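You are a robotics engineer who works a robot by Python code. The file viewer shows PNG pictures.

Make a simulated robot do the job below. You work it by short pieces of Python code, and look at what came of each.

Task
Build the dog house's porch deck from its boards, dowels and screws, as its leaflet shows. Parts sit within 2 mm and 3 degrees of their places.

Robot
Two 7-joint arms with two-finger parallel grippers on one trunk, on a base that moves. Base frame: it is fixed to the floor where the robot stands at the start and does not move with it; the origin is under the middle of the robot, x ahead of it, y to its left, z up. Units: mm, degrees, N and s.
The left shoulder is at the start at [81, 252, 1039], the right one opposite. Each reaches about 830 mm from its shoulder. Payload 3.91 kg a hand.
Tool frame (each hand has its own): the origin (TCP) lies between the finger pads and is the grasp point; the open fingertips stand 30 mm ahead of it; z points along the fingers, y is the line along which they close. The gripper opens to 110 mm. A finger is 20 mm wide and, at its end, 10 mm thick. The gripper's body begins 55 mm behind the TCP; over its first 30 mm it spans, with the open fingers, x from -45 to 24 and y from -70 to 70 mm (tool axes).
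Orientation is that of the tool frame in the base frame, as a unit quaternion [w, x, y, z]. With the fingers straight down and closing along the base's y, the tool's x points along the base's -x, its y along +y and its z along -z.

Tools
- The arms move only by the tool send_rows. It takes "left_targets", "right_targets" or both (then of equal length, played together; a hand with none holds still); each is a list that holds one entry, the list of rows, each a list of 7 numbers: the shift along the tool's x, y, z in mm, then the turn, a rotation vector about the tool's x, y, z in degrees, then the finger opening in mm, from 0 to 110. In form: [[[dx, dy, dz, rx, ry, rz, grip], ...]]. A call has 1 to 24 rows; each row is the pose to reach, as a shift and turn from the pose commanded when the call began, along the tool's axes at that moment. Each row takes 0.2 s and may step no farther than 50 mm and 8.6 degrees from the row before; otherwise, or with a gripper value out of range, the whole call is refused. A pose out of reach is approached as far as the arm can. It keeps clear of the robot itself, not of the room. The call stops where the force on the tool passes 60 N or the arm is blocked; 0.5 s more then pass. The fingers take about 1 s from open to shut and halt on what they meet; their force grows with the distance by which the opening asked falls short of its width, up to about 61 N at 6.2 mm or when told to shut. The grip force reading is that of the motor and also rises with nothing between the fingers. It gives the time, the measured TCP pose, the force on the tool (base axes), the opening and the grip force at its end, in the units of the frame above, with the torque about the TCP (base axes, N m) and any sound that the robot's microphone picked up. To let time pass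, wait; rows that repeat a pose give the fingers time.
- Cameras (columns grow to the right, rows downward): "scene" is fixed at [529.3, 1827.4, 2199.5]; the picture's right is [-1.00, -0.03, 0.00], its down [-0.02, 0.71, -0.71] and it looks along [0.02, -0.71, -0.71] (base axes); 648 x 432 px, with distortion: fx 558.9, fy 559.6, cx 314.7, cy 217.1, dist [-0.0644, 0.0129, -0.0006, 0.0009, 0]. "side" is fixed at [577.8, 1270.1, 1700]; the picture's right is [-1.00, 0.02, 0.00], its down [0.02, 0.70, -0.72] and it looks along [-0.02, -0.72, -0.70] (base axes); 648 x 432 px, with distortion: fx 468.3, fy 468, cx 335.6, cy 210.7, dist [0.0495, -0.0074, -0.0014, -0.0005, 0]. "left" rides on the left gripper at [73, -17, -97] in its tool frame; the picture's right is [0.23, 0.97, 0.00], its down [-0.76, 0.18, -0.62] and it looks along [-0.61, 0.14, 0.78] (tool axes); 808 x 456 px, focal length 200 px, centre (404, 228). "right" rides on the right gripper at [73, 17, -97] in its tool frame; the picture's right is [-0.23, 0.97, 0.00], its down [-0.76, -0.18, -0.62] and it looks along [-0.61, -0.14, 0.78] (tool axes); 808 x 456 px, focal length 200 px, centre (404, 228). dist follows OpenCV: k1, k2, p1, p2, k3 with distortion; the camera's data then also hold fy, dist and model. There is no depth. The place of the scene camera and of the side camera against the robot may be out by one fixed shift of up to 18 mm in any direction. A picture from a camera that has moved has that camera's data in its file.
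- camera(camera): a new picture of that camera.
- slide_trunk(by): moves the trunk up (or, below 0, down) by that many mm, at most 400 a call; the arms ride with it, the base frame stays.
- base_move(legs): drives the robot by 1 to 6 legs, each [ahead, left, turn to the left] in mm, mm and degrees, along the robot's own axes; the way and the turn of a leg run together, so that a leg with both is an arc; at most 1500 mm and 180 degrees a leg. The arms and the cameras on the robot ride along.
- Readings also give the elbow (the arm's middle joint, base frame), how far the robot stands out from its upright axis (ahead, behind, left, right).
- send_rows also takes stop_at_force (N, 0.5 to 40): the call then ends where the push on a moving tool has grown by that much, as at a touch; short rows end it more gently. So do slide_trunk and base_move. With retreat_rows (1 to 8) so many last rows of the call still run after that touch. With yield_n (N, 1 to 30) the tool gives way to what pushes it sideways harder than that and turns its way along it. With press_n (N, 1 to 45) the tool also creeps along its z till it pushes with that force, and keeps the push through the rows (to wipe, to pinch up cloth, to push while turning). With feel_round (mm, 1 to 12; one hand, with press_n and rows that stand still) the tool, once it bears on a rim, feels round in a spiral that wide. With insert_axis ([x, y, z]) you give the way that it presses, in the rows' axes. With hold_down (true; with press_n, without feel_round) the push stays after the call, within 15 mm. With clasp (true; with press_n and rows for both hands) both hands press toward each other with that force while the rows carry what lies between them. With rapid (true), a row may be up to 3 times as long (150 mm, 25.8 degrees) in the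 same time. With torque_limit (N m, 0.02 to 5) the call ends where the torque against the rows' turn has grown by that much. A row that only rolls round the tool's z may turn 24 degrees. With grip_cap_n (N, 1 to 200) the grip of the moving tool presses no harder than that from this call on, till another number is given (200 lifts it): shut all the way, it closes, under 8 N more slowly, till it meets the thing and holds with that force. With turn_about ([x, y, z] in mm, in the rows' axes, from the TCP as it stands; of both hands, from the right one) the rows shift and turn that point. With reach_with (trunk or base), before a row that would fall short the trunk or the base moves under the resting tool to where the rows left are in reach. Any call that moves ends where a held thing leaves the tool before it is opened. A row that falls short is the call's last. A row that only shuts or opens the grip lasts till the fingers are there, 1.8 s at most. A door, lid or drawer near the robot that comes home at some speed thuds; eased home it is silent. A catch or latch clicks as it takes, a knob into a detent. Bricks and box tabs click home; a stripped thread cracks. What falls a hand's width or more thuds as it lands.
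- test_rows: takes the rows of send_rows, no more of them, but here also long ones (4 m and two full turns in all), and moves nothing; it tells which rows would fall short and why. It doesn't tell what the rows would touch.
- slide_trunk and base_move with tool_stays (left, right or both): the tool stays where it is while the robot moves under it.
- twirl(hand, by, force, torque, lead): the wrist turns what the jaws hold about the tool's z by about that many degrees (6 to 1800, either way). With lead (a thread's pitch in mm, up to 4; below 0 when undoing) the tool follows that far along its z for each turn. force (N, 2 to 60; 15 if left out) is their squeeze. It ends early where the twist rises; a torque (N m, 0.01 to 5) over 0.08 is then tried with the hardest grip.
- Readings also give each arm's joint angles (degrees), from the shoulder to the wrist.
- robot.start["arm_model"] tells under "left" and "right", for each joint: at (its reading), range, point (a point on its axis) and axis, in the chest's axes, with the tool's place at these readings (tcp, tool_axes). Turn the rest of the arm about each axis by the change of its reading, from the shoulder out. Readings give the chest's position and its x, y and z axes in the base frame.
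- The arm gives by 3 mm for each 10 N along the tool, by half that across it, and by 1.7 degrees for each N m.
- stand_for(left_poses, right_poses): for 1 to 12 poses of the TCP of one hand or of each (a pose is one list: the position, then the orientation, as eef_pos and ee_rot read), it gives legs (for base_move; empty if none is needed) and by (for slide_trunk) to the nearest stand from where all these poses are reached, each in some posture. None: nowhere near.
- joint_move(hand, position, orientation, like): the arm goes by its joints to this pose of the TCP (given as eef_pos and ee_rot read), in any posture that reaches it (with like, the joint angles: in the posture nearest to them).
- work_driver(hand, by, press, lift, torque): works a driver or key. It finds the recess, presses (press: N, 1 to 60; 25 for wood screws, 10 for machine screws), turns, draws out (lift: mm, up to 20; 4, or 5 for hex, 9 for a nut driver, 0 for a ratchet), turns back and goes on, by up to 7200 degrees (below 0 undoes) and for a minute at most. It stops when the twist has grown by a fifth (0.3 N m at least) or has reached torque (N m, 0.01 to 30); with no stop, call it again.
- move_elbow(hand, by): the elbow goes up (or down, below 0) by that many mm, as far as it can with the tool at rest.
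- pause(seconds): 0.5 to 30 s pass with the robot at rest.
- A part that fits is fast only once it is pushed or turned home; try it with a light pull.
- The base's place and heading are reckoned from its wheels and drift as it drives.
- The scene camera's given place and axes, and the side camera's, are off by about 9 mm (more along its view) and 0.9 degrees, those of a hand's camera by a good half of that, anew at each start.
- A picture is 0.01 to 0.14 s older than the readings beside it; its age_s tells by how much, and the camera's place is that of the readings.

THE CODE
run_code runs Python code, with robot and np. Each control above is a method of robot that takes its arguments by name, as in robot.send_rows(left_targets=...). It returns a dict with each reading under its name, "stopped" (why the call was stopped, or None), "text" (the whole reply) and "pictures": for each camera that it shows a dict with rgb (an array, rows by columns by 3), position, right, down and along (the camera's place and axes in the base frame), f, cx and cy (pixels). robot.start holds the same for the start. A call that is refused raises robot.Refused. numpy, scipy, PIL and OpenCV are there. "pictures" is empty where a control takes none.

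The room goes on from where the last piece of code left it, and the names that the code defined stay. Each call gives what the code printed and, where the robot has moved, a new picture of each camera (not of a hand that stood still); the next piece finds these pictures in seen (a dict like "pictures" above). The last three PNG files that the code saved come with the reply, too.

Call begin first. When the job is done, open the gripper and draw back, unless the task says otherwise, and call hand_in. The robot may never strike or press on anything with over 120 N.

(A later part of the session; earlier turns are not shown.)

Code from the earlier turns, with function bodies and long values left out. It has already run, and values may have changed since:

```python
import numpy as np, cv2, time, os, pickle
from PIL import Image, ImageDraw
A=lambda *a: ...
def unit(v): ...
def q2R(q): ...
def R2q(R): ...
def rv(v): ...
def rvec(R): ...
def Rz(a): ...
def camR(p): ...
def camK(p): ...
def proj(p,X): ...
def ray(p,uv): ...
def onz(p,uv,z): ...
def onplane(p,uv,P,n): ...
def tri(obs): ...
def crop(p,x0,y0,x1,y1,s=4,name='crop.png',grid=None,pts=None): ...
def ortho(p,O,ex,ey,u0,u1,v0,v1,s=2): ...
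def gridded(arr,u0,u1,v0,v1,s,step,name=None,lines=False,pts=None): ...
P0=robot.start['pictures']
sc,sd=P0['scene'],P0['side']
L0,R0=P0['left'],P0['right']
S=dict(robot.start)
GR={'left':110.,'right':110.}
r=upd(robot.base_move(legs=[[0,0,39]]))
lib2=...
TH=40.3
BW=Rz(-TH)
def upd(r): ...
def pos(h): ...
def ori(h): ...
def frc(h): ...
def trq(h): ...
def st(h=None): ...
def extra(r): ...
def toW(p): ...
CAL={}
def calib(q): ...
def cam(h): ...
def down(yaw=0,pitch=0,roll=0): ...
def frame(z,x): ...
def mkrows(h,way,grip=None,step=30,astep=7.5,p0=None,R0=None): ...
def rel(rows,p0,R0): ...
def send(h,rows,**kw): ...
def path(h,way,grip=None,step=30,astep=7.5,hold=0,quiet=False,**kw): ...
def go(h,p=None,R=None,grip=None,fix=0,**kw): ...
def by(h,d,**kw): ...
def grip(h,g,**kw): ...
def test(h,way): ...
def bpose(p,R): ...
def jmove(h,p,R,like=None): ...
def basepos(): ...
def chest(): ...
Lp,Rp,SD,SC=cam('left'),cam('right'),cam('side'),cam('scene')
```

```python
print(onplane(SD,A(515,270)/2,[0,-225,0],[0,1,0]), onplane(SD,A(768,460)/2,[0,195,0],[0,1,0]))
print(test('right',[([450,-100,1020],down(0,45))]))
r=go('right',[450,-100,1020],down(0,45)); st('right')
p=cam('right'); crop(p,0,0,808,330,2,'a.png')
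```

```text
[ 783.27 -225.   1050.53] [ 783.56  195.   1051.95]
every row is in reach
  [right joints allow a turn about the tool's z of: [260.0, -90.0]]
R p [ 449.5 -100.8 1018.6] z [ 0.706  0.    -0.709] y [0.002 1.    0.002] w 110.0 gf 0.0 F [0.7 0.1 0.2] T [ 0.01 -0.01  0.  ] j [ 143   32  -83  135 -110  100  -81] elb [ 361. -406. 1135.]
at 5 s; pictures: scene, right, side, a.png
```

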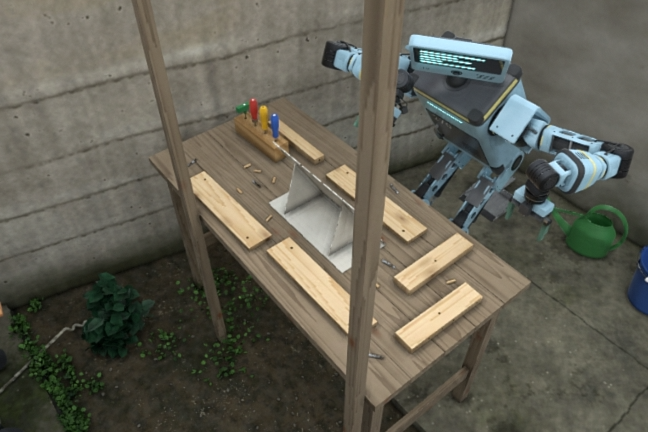

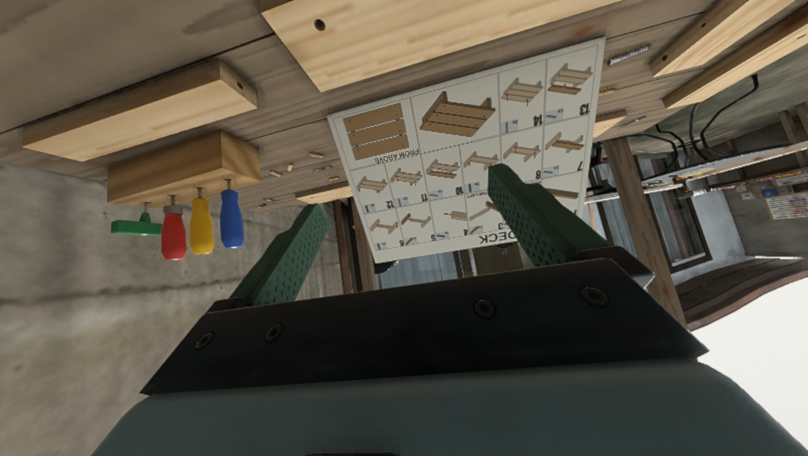

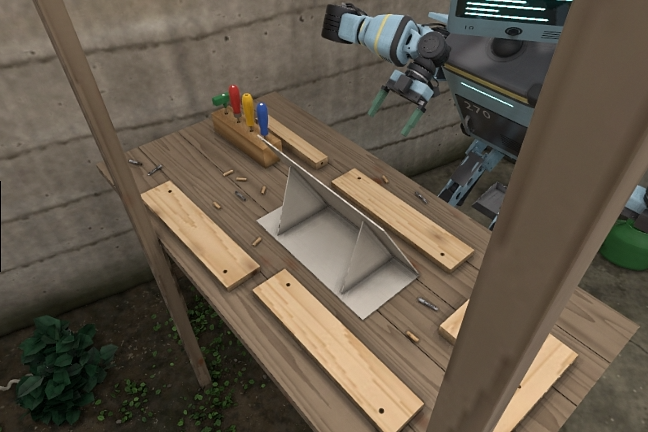

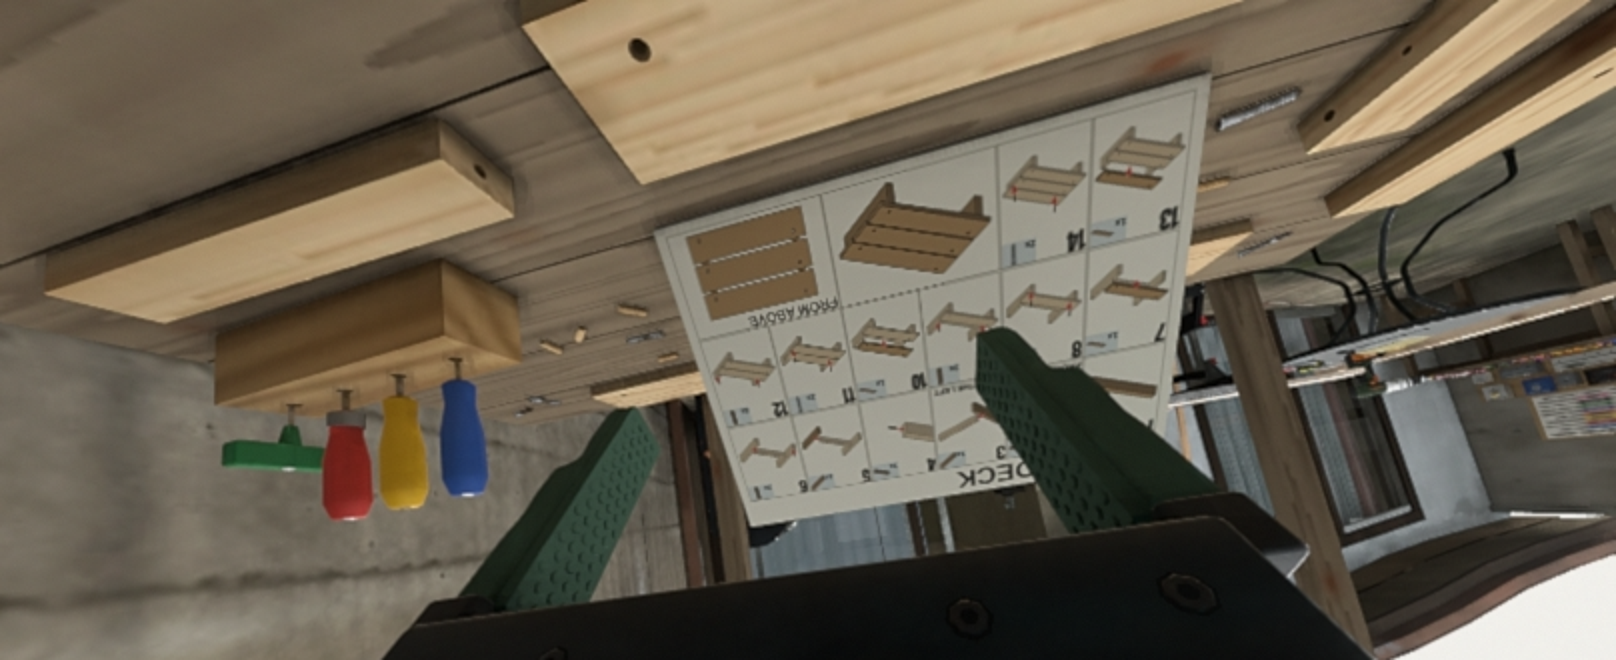

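```python
LO=A(635,195,788); Lu=A(0,-1,0); Lv=unit([148,0,263]); Ln=np.cross(Lu,Lv); print(Ln)
def leafview(u,v,d=170,pitch=66):
    R=down(0,pitch); c=LO+Lu*u+Lv*v+Ln*d
    p=c-R@A(73,17,-97)
    tip=p+R[:,2]*30
    return p,R,(tip-LO)@Ln
LP={}
for u,v in [(210,235),(80,235),(340,235)]:
    p,R,cl=leafview(u,v); print(p,cl,test('right',[(p,R)]))
p,R,cl=leafview(340,235)
r=go('right',p,R); st('right')
LP[340,235]=cam('right')
Image.fromarray(ortho(LP[340,235],LO,Lu,Lv,150,430,100,310,5)).save('a.png')
```

```text
[-0.87  0.    0.49]
[ 720.4   -32.   1103.41] 50.38643225127763 every row is in reach
[ 720.4    98.   1103.41] 50.38643225127763 right hand would fall short: row 1 (row 1: the arm would meet the robot's body; short by 6.0 mm and 0.0 degrees; the last pose is in reach with the trunk moved by 50.0 mm; with reach_with the robot looks for a place from which the rows are in reach)
[ 720.4  -162.   1103.41] 50.38643225127763 every row is in reach
  [right joints allow a turn about the tool's z of: [320.0, -80.0]]
  off by [-0.5  2.1  4.4] 0.4
R p [ 719.9 -159.9 1107.8] z [ 0.913 -0.006 -0.408] y [ 0.004  1.    -0.006] w 110.0 gf 0.1 F [ 1.   0.2 -0.2] T [ 0.02 -0.04  0.03] j [ 140   32  -88   90 -134   67 -114] elb [ 369. -404. 1122.]
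at 7 s; pictures: scene, right, side, a.png
```

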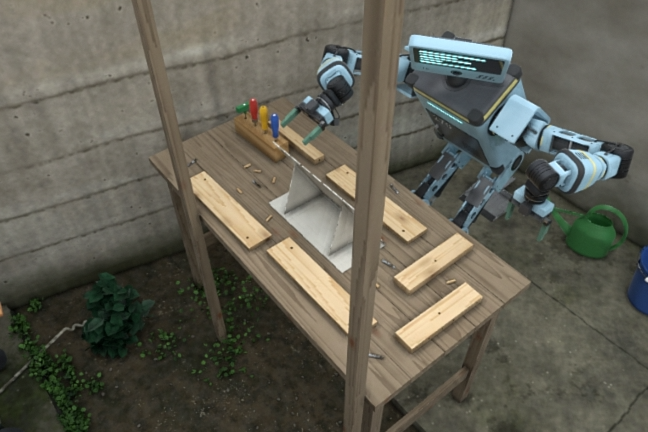

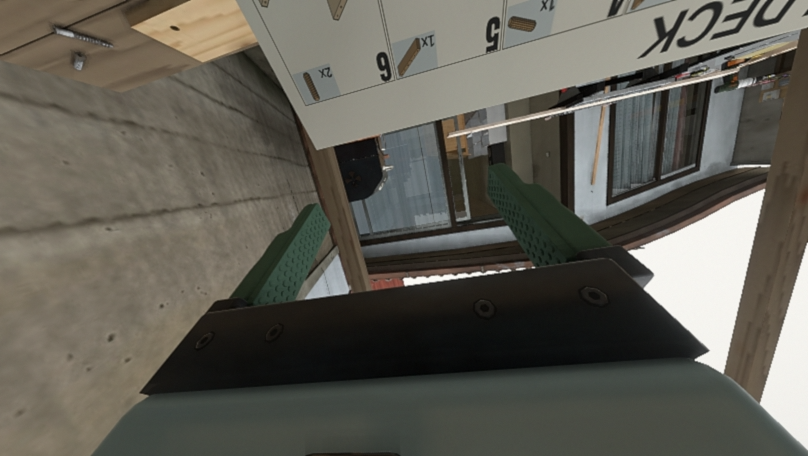

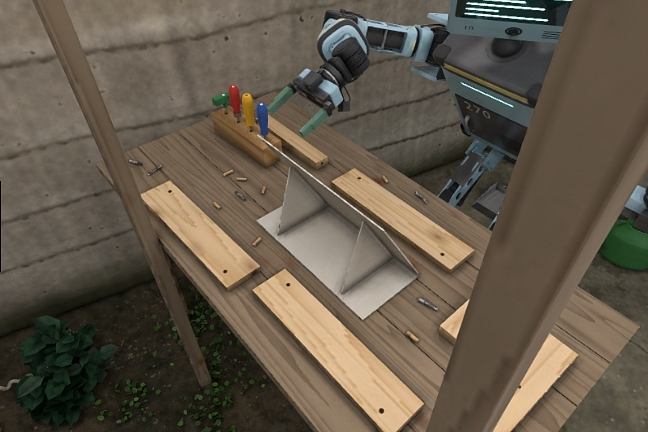

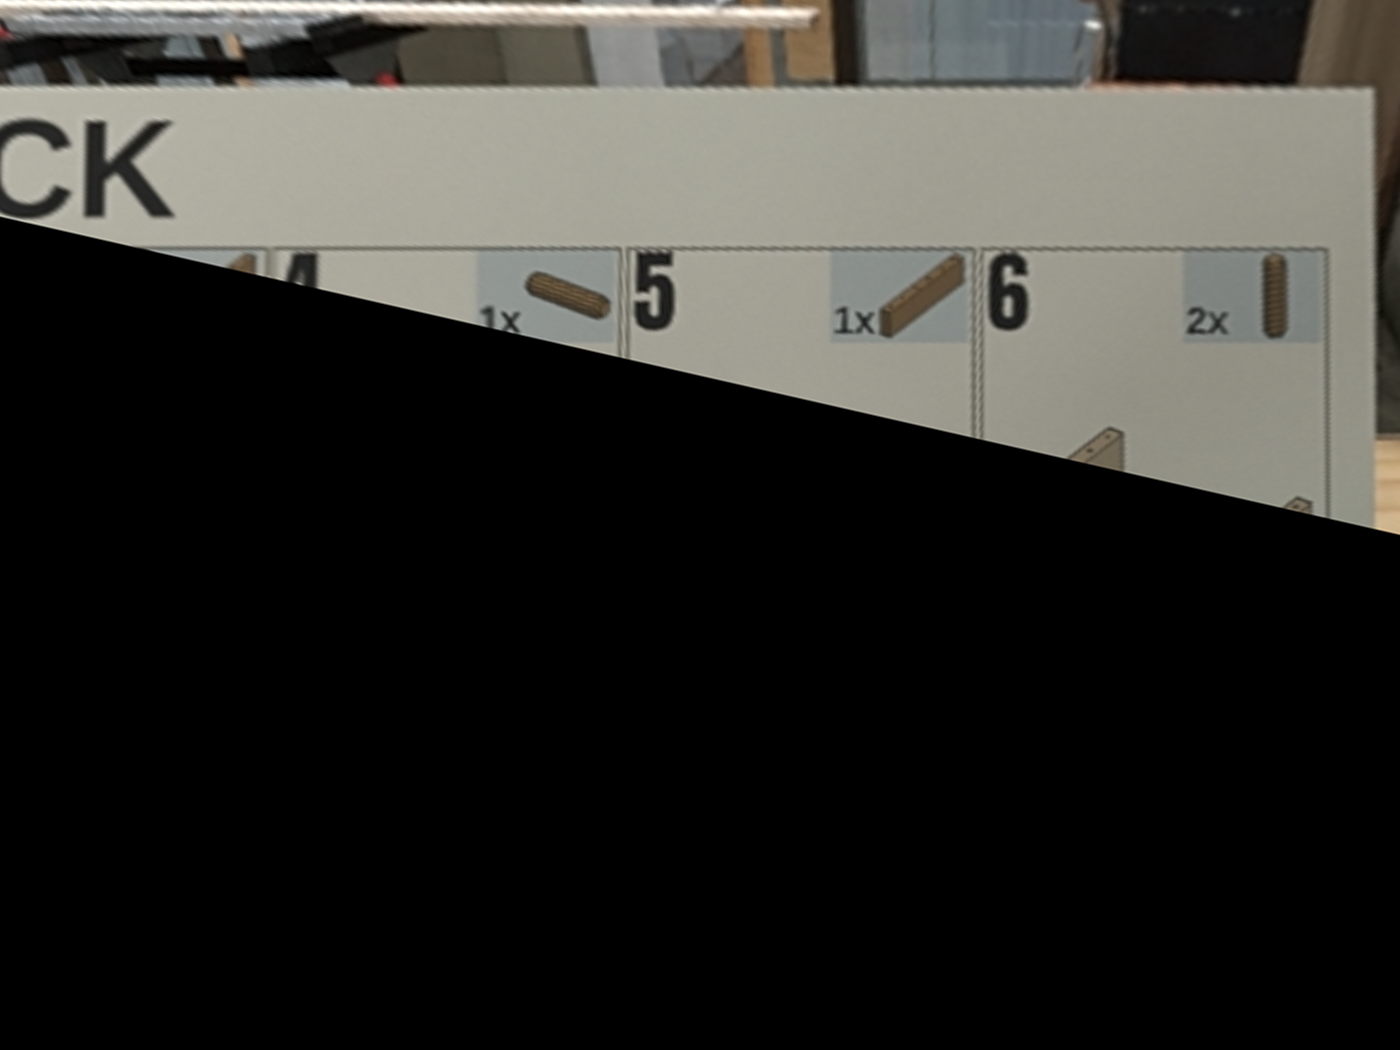

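```python
def scan(u,v,d=162,pitch=60):
    p,R,cl=leafview(u,v,d,pitch)
    t=test('right',[(p,R)])
    if 'every row' not in t: print(u,v,t); return
    r=go('right',p,R,quiet=True,step=25)
    if r['stopped']: print(r['stopped'])
    LP[u,v]=cam('right')
    return LP[u,v]
ims=[]
for u in (350,280,210):
    p=scan(u,190)
    ims.append(ortho(p,LO,Lu,Lv,u-75,u+75,170,265,6))
st('right')
Image.fromarray(np.hstack([ims[2],ims[0]])).save('a.png')
Image.fromarray(ims[1]).save('b.png')
```

```text
R p [ 706.4  -31.8 1047.4] z [ 0.866 -0.    -0.501] y [0.001 1.    0.   ] w 110.0 gf 0.0 F [-0.8 -0.1  0.3] T [-0.01 -0.02  0.01] j [ 136   15  -90   83 -135   74 -105] elb [ 403. -307. 1108.]
at 10 s; pictures: scene, right, side, a.png, b.png
```

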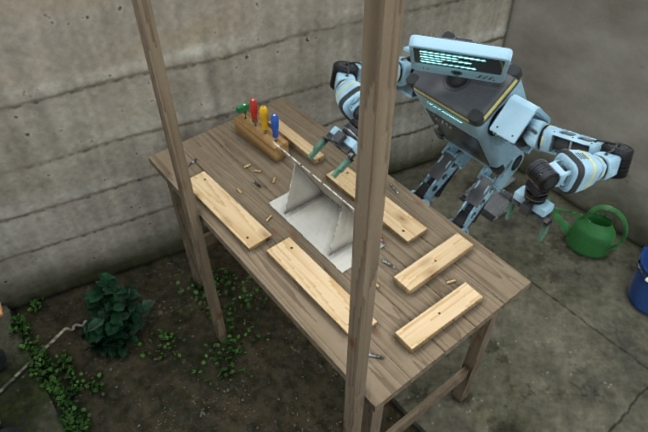

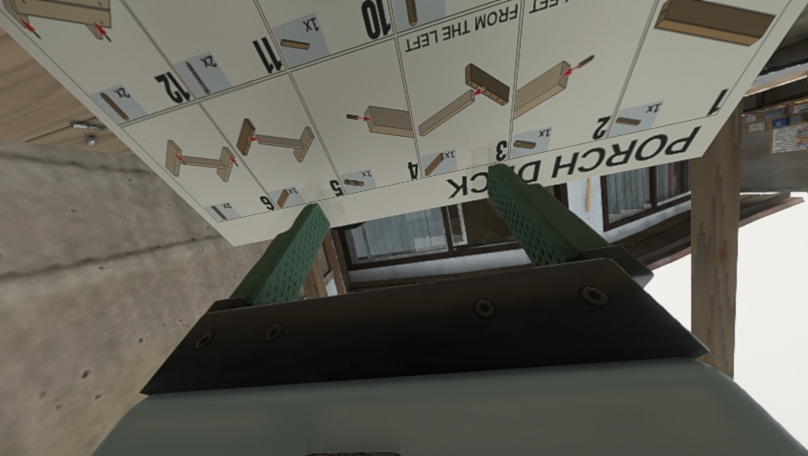

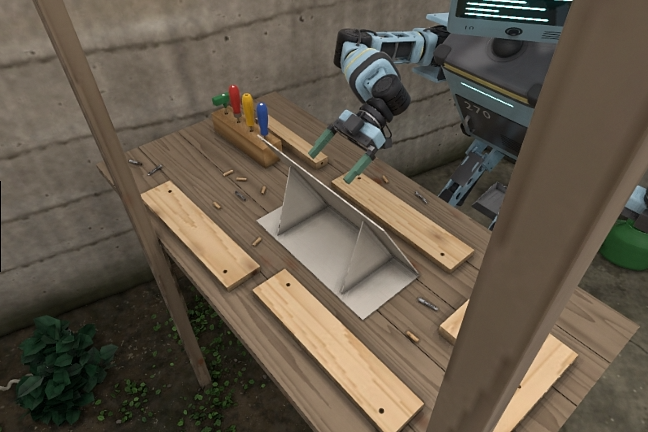

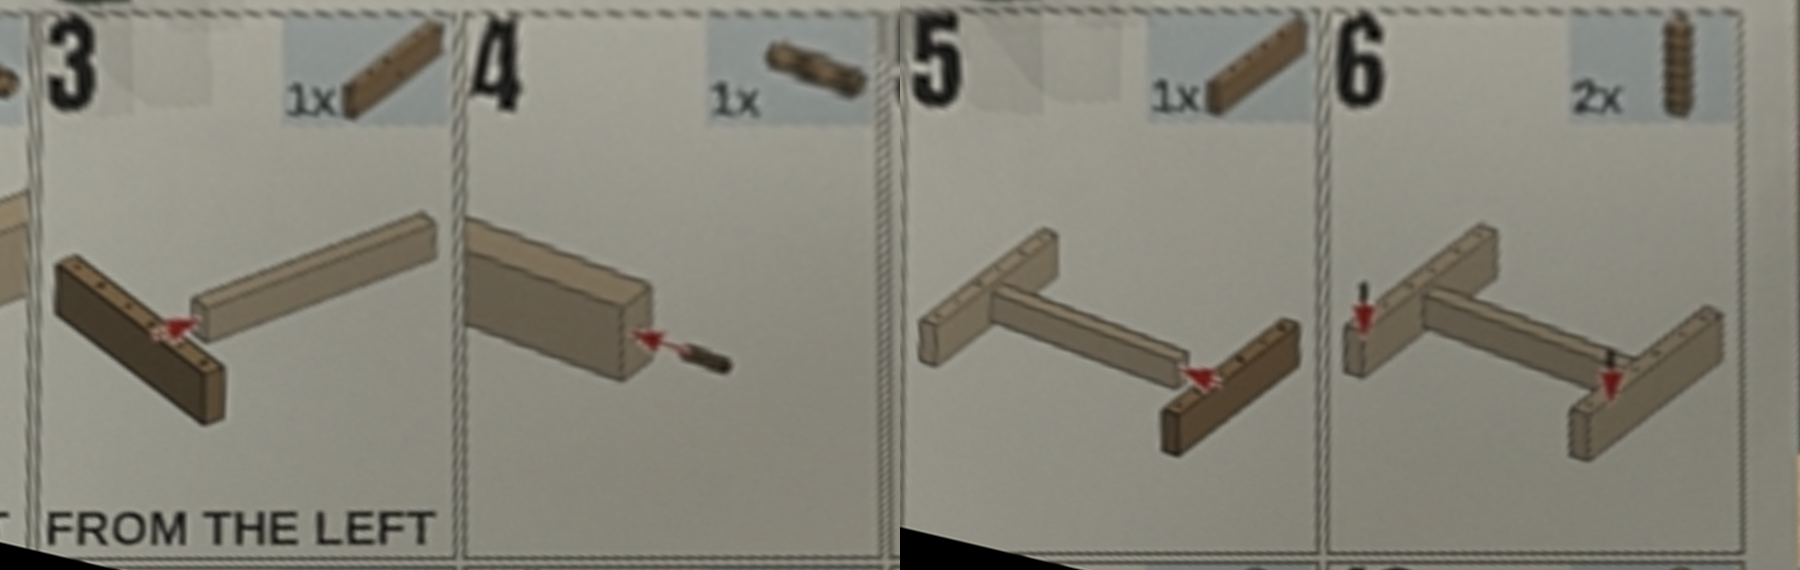

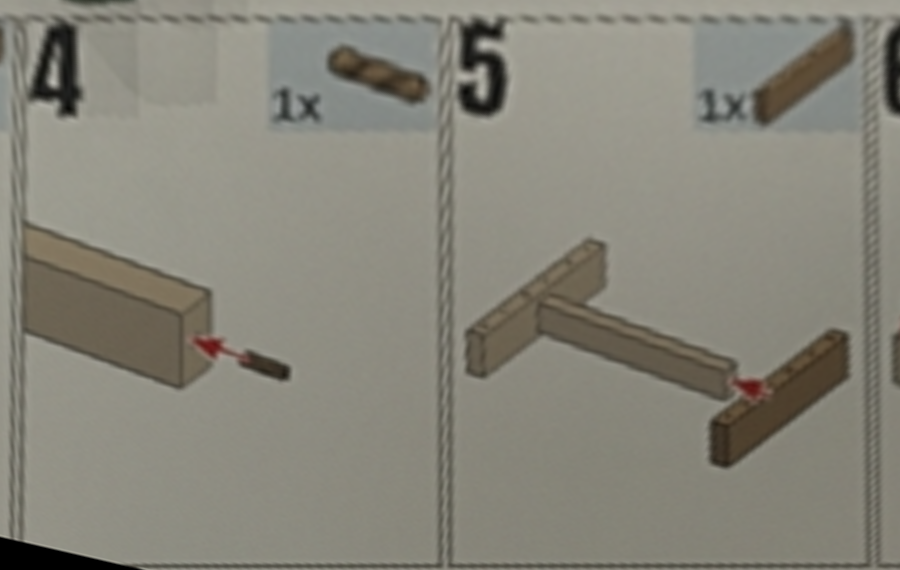

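```python
p=scan(135,190); 
i12=ortho(p if p else LP[210,190],LO,Lu,Lv,0,210,170,300,6)
ims=[]
for u in (135,210,350):
    p=scan(u,112)
ims=[ortho(LP[135,112],LO,Lu,Lv,0,210,85,180,7),np.hstack([ortho(LP[210,112],LO,Lu,Lv,205,280,85,180,7),ortho(LP[350,112],LO,Lu,Lv,280,415,85,180,7)])]
Image.fromarray(i12).save('a.png')
Image.fromarray(np.vstack(ims)).save('b.png')
st('right')
```

```text
R p [ 667.6 -169.1  979.6] z [ 0.866  0.014 -0.499] y [-0.014  1.     0.003] w 110.0 gf 0.0 F [ 0.2 -0.3 -0.5] T [0.   0.04 0.03] j [ 132   40  -94  107 -141   69 -102] elb [ 353. -440. 1078.]
at 15 s; pictures: scene, right, side, a.png, b.png
```

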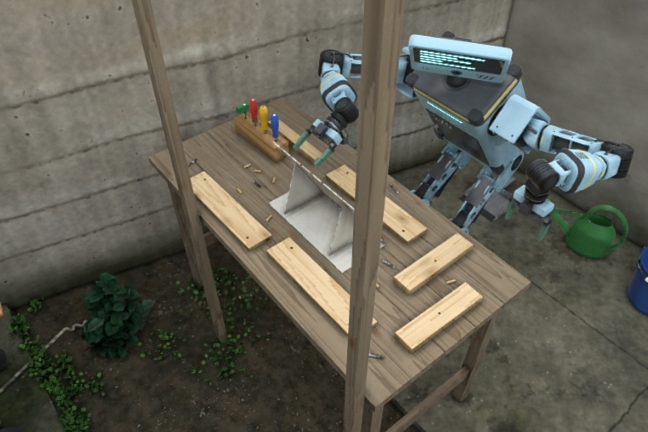

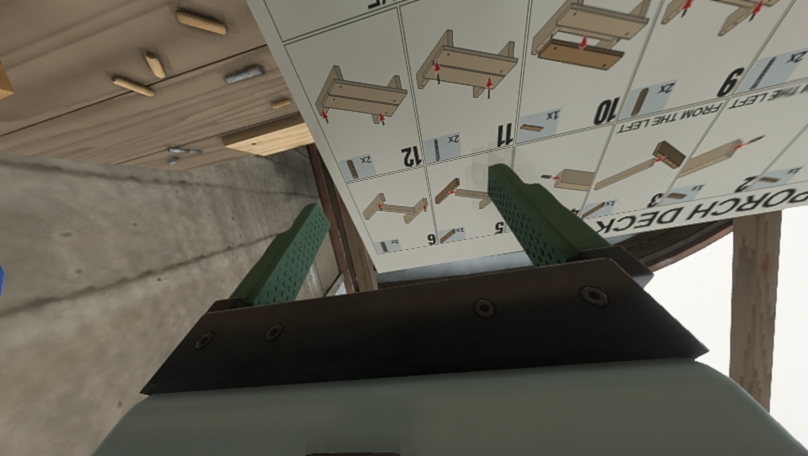

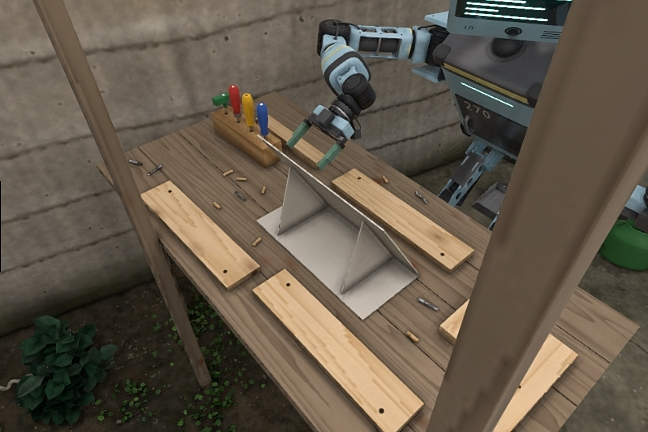

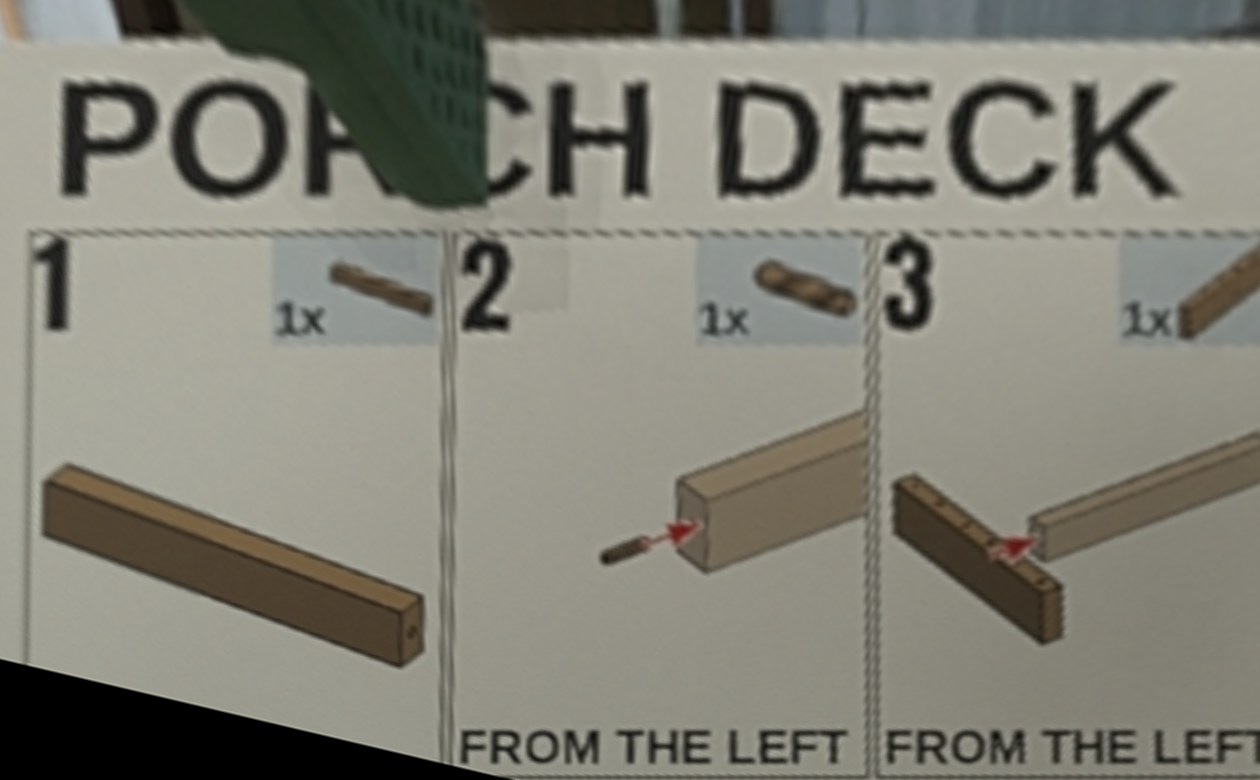

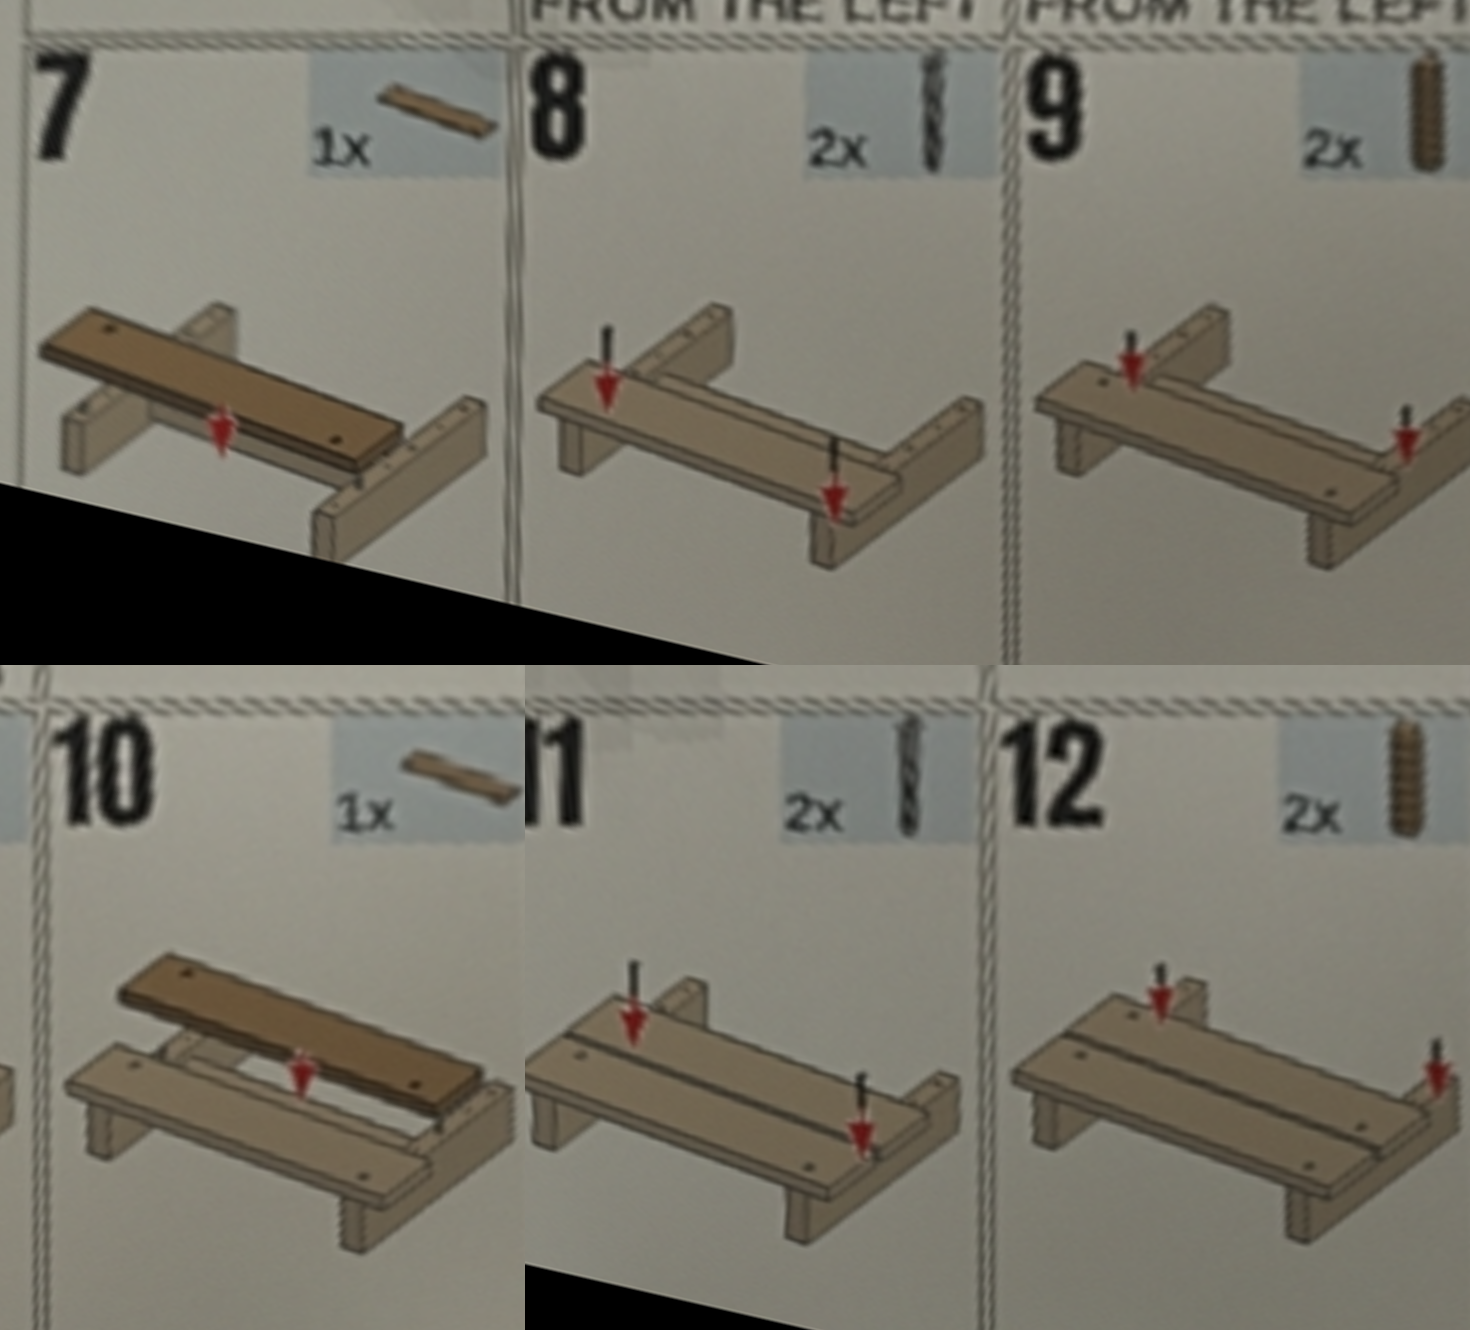

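```python
for u in (335,210,120):
    p=scan(u,35)
ims=[np.hstack([ortho(LP[120,35],LO,Lu,Lv,0,145,0,100,6),ortho(LP[210,35],LO,Lu,Lv,145,280,0,100,6)]),ortho(LP[335,35],LO,Lu,Lv,275,420,0,100,7)]
Image.fromarray(ims[0]).save('a.png')
Image.fromarray(ims[1]).save('b.png')
st('right')
```

```text
R p [632.7  60.  910.5] z [ 0.866  0.002 -0.5  ] y [-0.002  1.     0.001] w 110.0 gf 0.1 F [-0.2  0.1  0.2] T [ 0.01  0.01 -0.03] j [ 123    4  -96   89 -150   83  -87] elb [ 414. -243. 1036.]
at 20 s; pictures: scene, right, side, a.png, b.png
```

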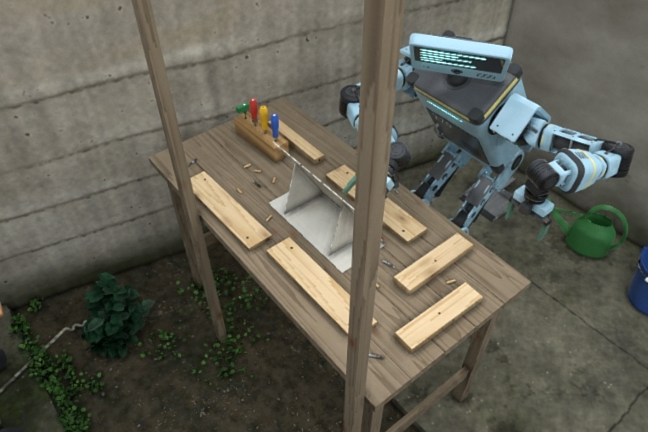

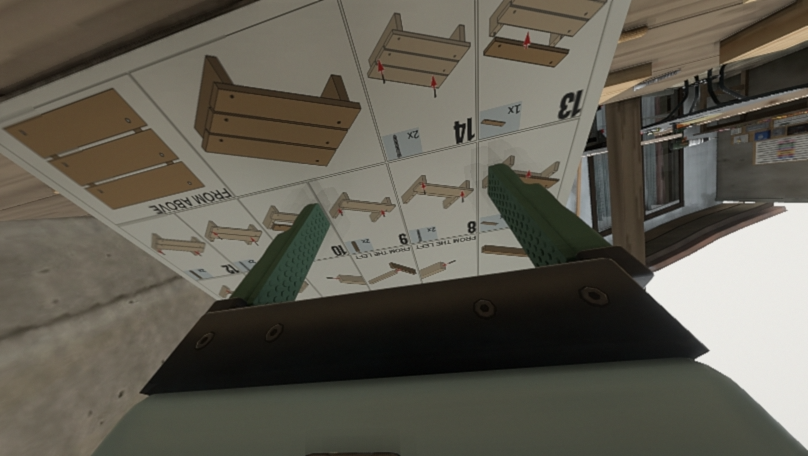

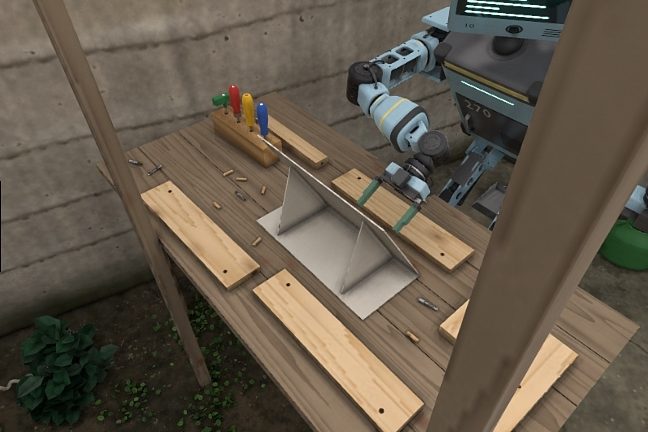

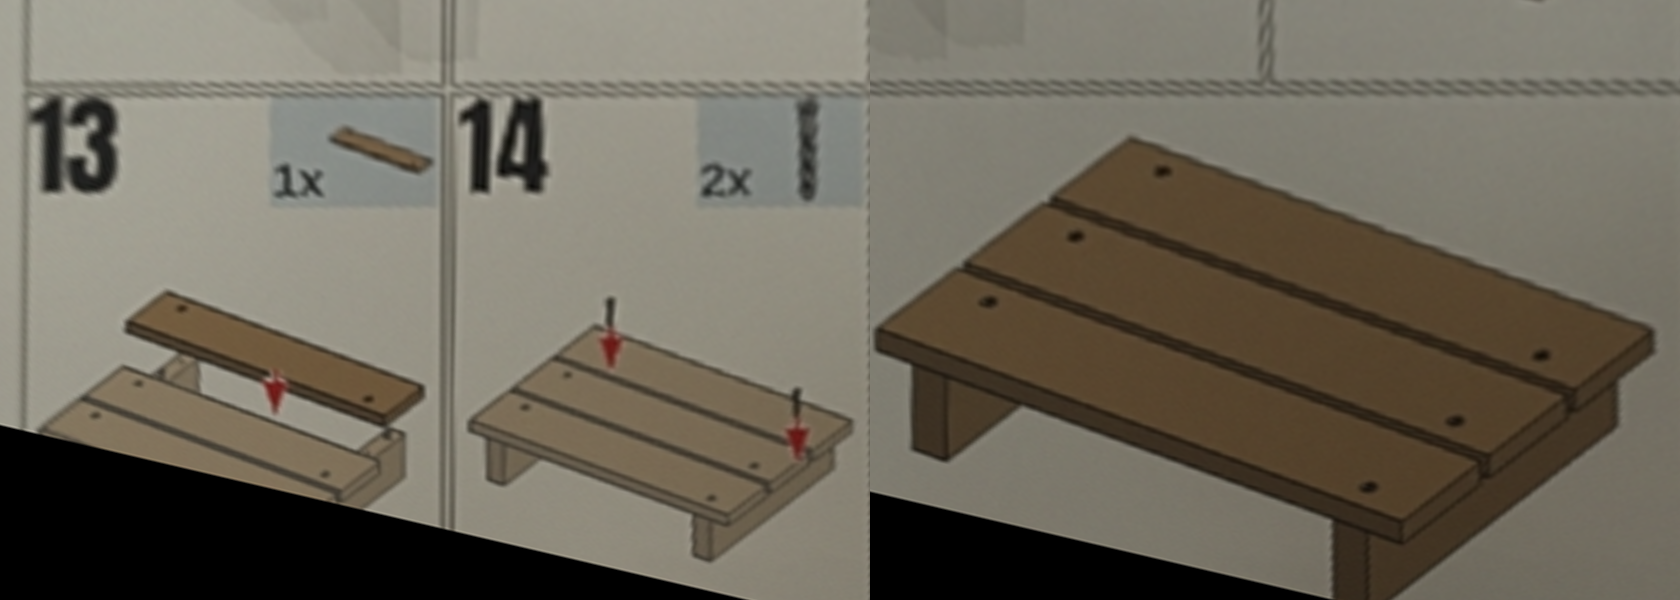

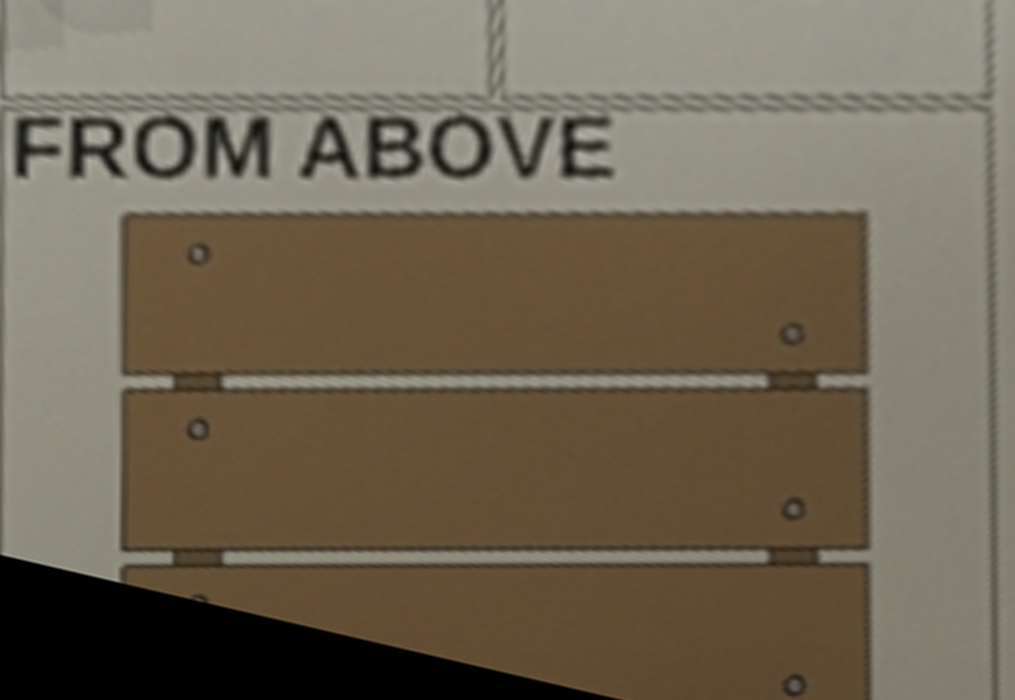

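```python
for k,q in LP.items():
    print(k, q['tR'].T@(q['pos0']-q['tp']), np.array2string(rvec(q['tR'].T@q['R0']),precision=3), q['f'])
q=Lp; print('left',q['tR'].T@(q['pos0']-q['tp']), np.array2string(rvec(q['tR'].T@q['R0']),precision=3), q['f'])
r=go('right',[520,-50,1000],down(0,30))
print(r['text'])
print(r['pictures'].keys(), r['pictures']['right']['right'], r['right_ee_rot'])
print(os.listdir('pics')[-10:], open('now.json').read()[:1500])
```

```text
(340, 235) [ 71.88  16.38 -97.75] [-27.602 -34.285  98.899] 200.3
(350, 190) [ 70.36  18.04 -96.25] [-27.398 -34.56   98.822] 200.3
(280, 190) [ 73.8   17.52 -98.24] [-27.437 -34.662  98.744] 200.3
(210, 190) [ 73.38  17.02 -97.14] [-27.477 -34.684  98.722] 200.3
(135, 190) [ 73.64  16.95 -97.65] [-27.365 -34.525  98.745] 200.3
(135, 112) [ 71.99  16.77 -97.12] [-27.34  -34.365  98.91 ] 200.3
(210, 112) [ 73.7   18.06 -98.95] [-27.549 -34.331  98.804] 200.3
(350, 112) [ 73.3   15.51 -97.07] [-27.261 -34.762  98.785] 200.3
(335, 35) [ 73.08  18.18 -97.89] [-27.351 -34.456  98.718] 200.3
(210, 35) [ 73.46  18.02 -97.09] [-27.552 -34.328  98.677] 200.3
(120, 35) [ 73.92  16.62 -96.71] [-27.384 -34.634  98.749] 200.3
left [ 73.93 -16.3  -97.85] [-32.682 -25.661  73.742] 200.3
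  [right joints allow a turn about the tool's z of: [270.0, -80.0]]
  off by [-2.5  1.4  2.8] 0.5
clock: 21.4
left_eef_pos: [-58.9, 615.7, 964.6]
left_ee_rot: [-0.001, -0.346, 0.938, 0.0]
left_ft_force: [0.4, 0.1, -0.7]
left_wrist_torque: [-0.04, -0.01, -0.01]
left_width: 109.8
left_grasp_force: 0.1
left_joint angles: [75.9, 103.1, -29.1, 115.9, -75.1, 98.1, -160.7]
left_elbow: [-329.5, 481.2, 1106.4]
right_eef_pos: [426.1, 297.6, 1002.8]
right_ee_rot: [0.246, -0.335, 0.905, 0.09]
right_ft_force: [-0.4, 0.1, 0.9]
right_wrist_torque: [-0.01, 0.03, -0.01]
right_width: 110.0
right_grasp_force: 0.0
right_joint angles: [133.2, 22.1, -78.4, 110.2, -106.9, 99.6, -95.6]
right_elbow: [528.1, -11.3, 1103.1]
right joints allow a turn about the tool's z of: [270.0, -80.0]
trunk travel left (down, up): [-300.0, 214.0]
robot x, y, heading: [2.4, -1.6, 40.4]
stands out: [542.0, 315.0, 649.0, 412.0]
chest position: [49.3, 41.3, 1052.0]
chest axes: [[0.6356, 0.5404, -0.5514], [-0.6479, 0.7618, -0.0003], [0.4199, 0.3574, 0.8343]]
Traceback (most recent call last):
  File "code11", line 7, in <module>
    print(r['pictures'].keys(), r['pictures']['right']['right'], r['right_ee_rot'])
                                ~~~~~~~~~~~~~^^^^^^^^^
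KeyError: 'right'
at 21 s; pictures: scene, right, side
```

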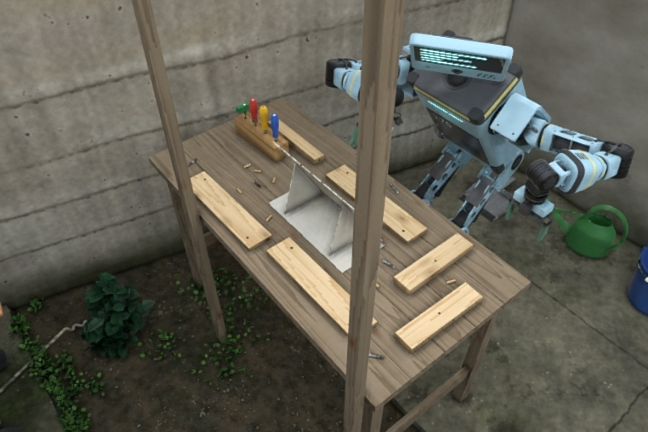

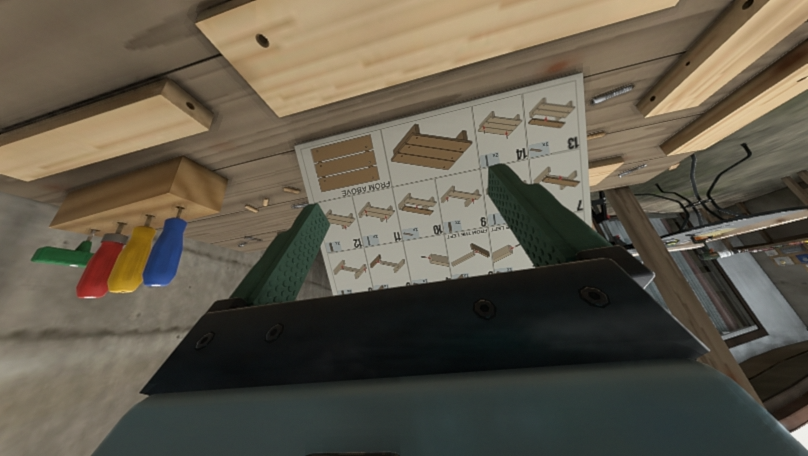

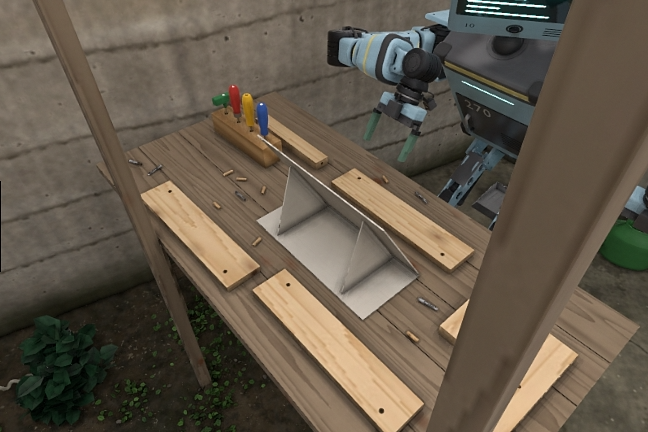

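```python
NOM={'right':A(73,17,-97),'left':A(73,-17,-97)}
qs=[cam('right')]
for d in [(0,10,0),(0,10,0),(0,10,0),(0,-10,0),(0,-10,0),(0,-10,0),(0,0,-10),(0,0,10),(0,0,-1),(0,0,-1),(0,0,2)]:
    r=send('right',[[*d,0,0,0,110]]*2); qs.append(cam('right'))
R0_=qs[0]['tR']
for q in qs:
    print((R0_.T@(q['tp']-qs[0]['tp'])), (R0_.T@(q['pos0']-qs[0]['pos0'])), rvec(R0_.T@q['tR']), rvec(q['R0']@qs[0]['R0'].T), q['age_s'])
```

```text
[0. 0. 0.] [0. 0. 0.] [0. 0. 0.] [0. 0. 0.] 0.024
[0.13 8.96 0.83] [0.82 8.   0.89] [ 0.07  0.14 -0.02] [ 0.02  0.11 -0.21] 0.022
[ 0.13 20.77 -0.  ] [ 0.32 18.91 -0.23] [ 0.07  0.14 -0.02] [-0.01  0.19 -0.09] 0.037
[-0.39 29.7  -1.11] [ 1.42 27.76 -0.55] [0.13 0.03 0.08] [ 0.04  0.06 -0.15] 0.034
[ 0.62 19.67  1.56] [ 1.87 18.98  0.72] [ 0.08  0.05 -0.13] [ 0.01  0.09 -0.04] 0.049
[ 0.89  8.22 -0.43] [2.95 7.09 1.15] [-0.29  0.51  0.12] [ 0.29  0.38 -0.13] 0.047
[ 0.1  -1.49  1.8 ] [ 1.42 -2.94  1.61] [-0.29  0.51  0.12] [ 0.28  0.48 -0.14] 0.045
[  0.4   -0.73 -10.43] [-0.54 -2.14 -9.99] [-0.25  0.53  0.26] [ 0.3   0.46 -0.07] 0.026
[-0.15 -1.67  0.56] [ 0.27 -2.94  1.47] [-0.14  0.56  0.23] [ 0.35  0.46 -0.16] 0.022
[-0.72 -1.11 -0.5 ] [ 0.15 -1.92 -1.7 ] [-0.14  0.56  0.23] [ 0.28  0.49 -0.18] 0.021
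[-1.   -0.67 -2.31] [ 0.74 -0.71 -2.28] [-0.12  0.43  0.18] [ 0.42  0.44 -0.07] 0.053
[-0.62 -0.95  1.76] [ 0.41 -3.76  0.58] [-0.12  0.43  0.18] [ 0.27  0.49 -0.16] 0.034
at 29 s; pictures: scene, side
```

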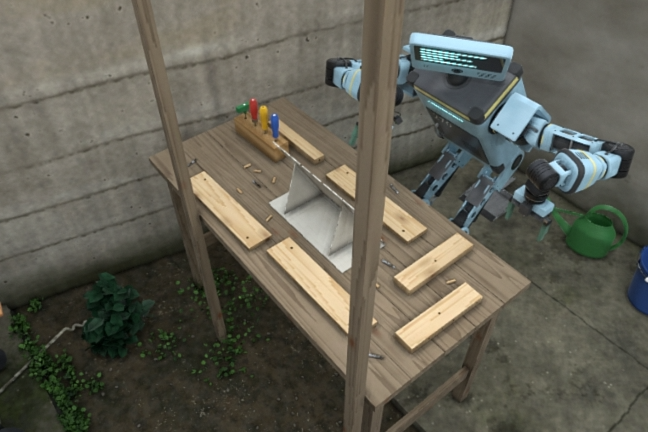

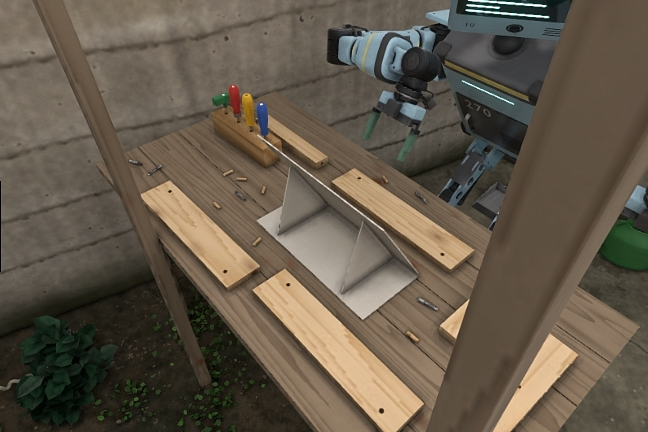

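```python
lib3 = r'''
NOM={'right':A(73,17,-97),'left':A(73,-17,-97)}
def mpos(h): return BW@A(S[h+'_eef_pos'])
def mori(h):
    return BW@q2R(S[h+'_ee_rot'])
def pos(h): return EST[h][0].copy()
def ori(h): return EST[h][1].copy()
def resync(h=None):
    for hh in ([h] if h else ['left','right']): EST[hh]=(mpos(hh),mori(hh))
def blend(h,p,R,w=0.35):
    dp=mpos(h)-p; dr=rvec(R.T@mori(h))
    if np.linalg.norm(dp)>3 or np.linalg.norm(dr)>1.2: resync(h)
    else: EST[h]=(p+w*dp,R@rv(w*dr))
def act(r):
    upd(r); resync(); e=extra(r)
    if e: print('  [%s]'%e)
    return r
def extra(r):
    out=[]
    for l in r['text'].split('\n'):
        k=l.split(':')[0]
        if k in robot.start or k.startswith('at ') or 'joints allow a turn' in k: continue
        out.append(l)
    return ' | '.join(out)
def send(h,rows,**kw):
    p0,R0=EST[h]
    r=upd(robot.send_rows(**{h+'_targets':[rows]},**kw)); GR[h]=rows[-1][6]
    l=rows[-1]
    if r['stopped'] or any(k in kw for k in('press_n','yield_n','turn_about','reach_with')): resync(h)
    else:
        big=np.linalg.norm(l[:3])>40 or np.linalg.norm(l[3:6])>10
        still=np.linalg.norm(l[:6])<1e-9
        blend(h,p0+R0@A(l[:3]),R0@rv(l[3:6]),0.6 if big else (0.0 if still else 0.3))
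    o='left' if h=='right' else 'right'
    if np.linalg.norm(mpos(o)-pos(o))>2.5: resync(o)
    return r
def jmove(h,p,R,like=None):
    P,Q=bpose(p,R); kw={} if like is None else {'like':[float(x) for x in like]}
    return act(robot.joint_move(hand=h,position=P,orientation=Q,**kw))
RN={}
for _h,_s in(('left',1),('right',-1)):
    _a=unit([-73*0+-0.6067,_s*0.1418,0.7822]); _r=unit([_s*0.2268,0.9739,0]); _r=unit(_r-_a*(_r@_a)); RN[_h]=np.stack([_r,np.cross(_a,_r),_a],1)
def cam(h):
    r=upd(robot.camera(camera=h)); q=toW(r['pictures'][h])
    if h in('left','right'):
        q['hand']=h; q['w']=S[h+'_width']; q['pos0']=q['position']; q['R0']=camR(q); q['mp']=mpos(h); q['mR']=mori(h)
        p,R=EST[h]
        Rc=q['R0']@RN[h].T
        R=R@rv(0.5*rvec(R.T@Rc)); pc=q['pos0']-Rc@NOM[h]
        p=p+0.4*(pc-p)
        q['tp']=p; q['tR']=R
        if not LASTCAM.get(h) is None and np.allclose(LASTCAM[h],q['pos0']): q['tp'],q['tR']=EST[h]
        EST[h]=(q['tp'],q['tR']); LASTCAM[h]=q['pos0']
        calib(q)
    q['base']=list(S['robot x, y, heading'])
    return q
'''
open('lib3.py','w').write(lib3); EST={}; LASTCAM={}; exec(lib3); resync()
allq=list(LP.values())+qs
print(np.mean([rvec(RN['right'].T@q['tR'].T@q['R0']) for q in allq],0), np.mean([q['tR'].T@(q['pos0']-q['tp']) for q in allq],0))
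print(rvec(RN['left'].T@Lp['tR'].T@Lp['R0']))
def lookpose(h,target,dist,R,tilt=14):
    d=A(-np.sin(np.radians(tilt)),0,np.cos(np.radians(tilt)))
    c=A(target)-R@d*dist
    return c-R@NOM[h]
CT=LO+Lu*250+Lv*130
poses=[]
for yaw,pitch,roll in [(0,40,0),(0,40,-45),(10,45,-70),(25,35,0),(25,55,0),(-20,55,0),(-20,35,20),(0,45,50),(0,45,90),(20,50,130),(0,55,180),(20,65,200),(-10,70,160)]:
    R=down(yaw,pitch)@rv([0,0,roll]); p=lookpose('right',CT,250,R); poses.append((p,R))
    print(yaw,pitch,roll,p,min(((p+R@A(0,s*65,30))-LO)@Ln for s in(1,-1)).round())
print(test('right',poses))
```

```text
[-0.02  0.03  0.04] [ 73.03  17.07 -97.33]
[-0.06  0.17  0.03]
0 40 0 [ 614.77  -72.   1020.86] 104.0
0 40 -45 [ 621.17  -58.17 1026.23] 85.0
10 45 -70 [ 610.45  -64.53 1018.55] 87.0
25 35 0 [ 639.56 -101.36 1027.72] 64.0
25 55 0 [ 604.37 -117.77  995.05] 76.0
-20 55 0 [587.63 -32.65 995.05] 95.0
-20 35 20 [ 617.94  -47.14 1023.95] 78.0
0 45 50 [ 592.3   -75.52 1000.71] 99.0
0 45 90 [583.8  -67.52 992.21] 98.0
20 50 130 [580.78 -96.52 978.73] 93.0
0 55 180 [572.33 -38.   974.54] 116.0
20 65 200 [565.49 -81.95 957.42] 95.0
-10 70 160 [560.15 -18.69 934.56] 95.0
right hand would fall short: row 11, 12, 13 (row 11: joint 1, 7 at its end (1 is at the shoulder); short by 18.0 mm and 91.0 degrees; another posture of the arm reaches the last pose; with reach_with the robot looks for a place from which the rows are in reach)
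at 29 s; pictures: scene, side
```

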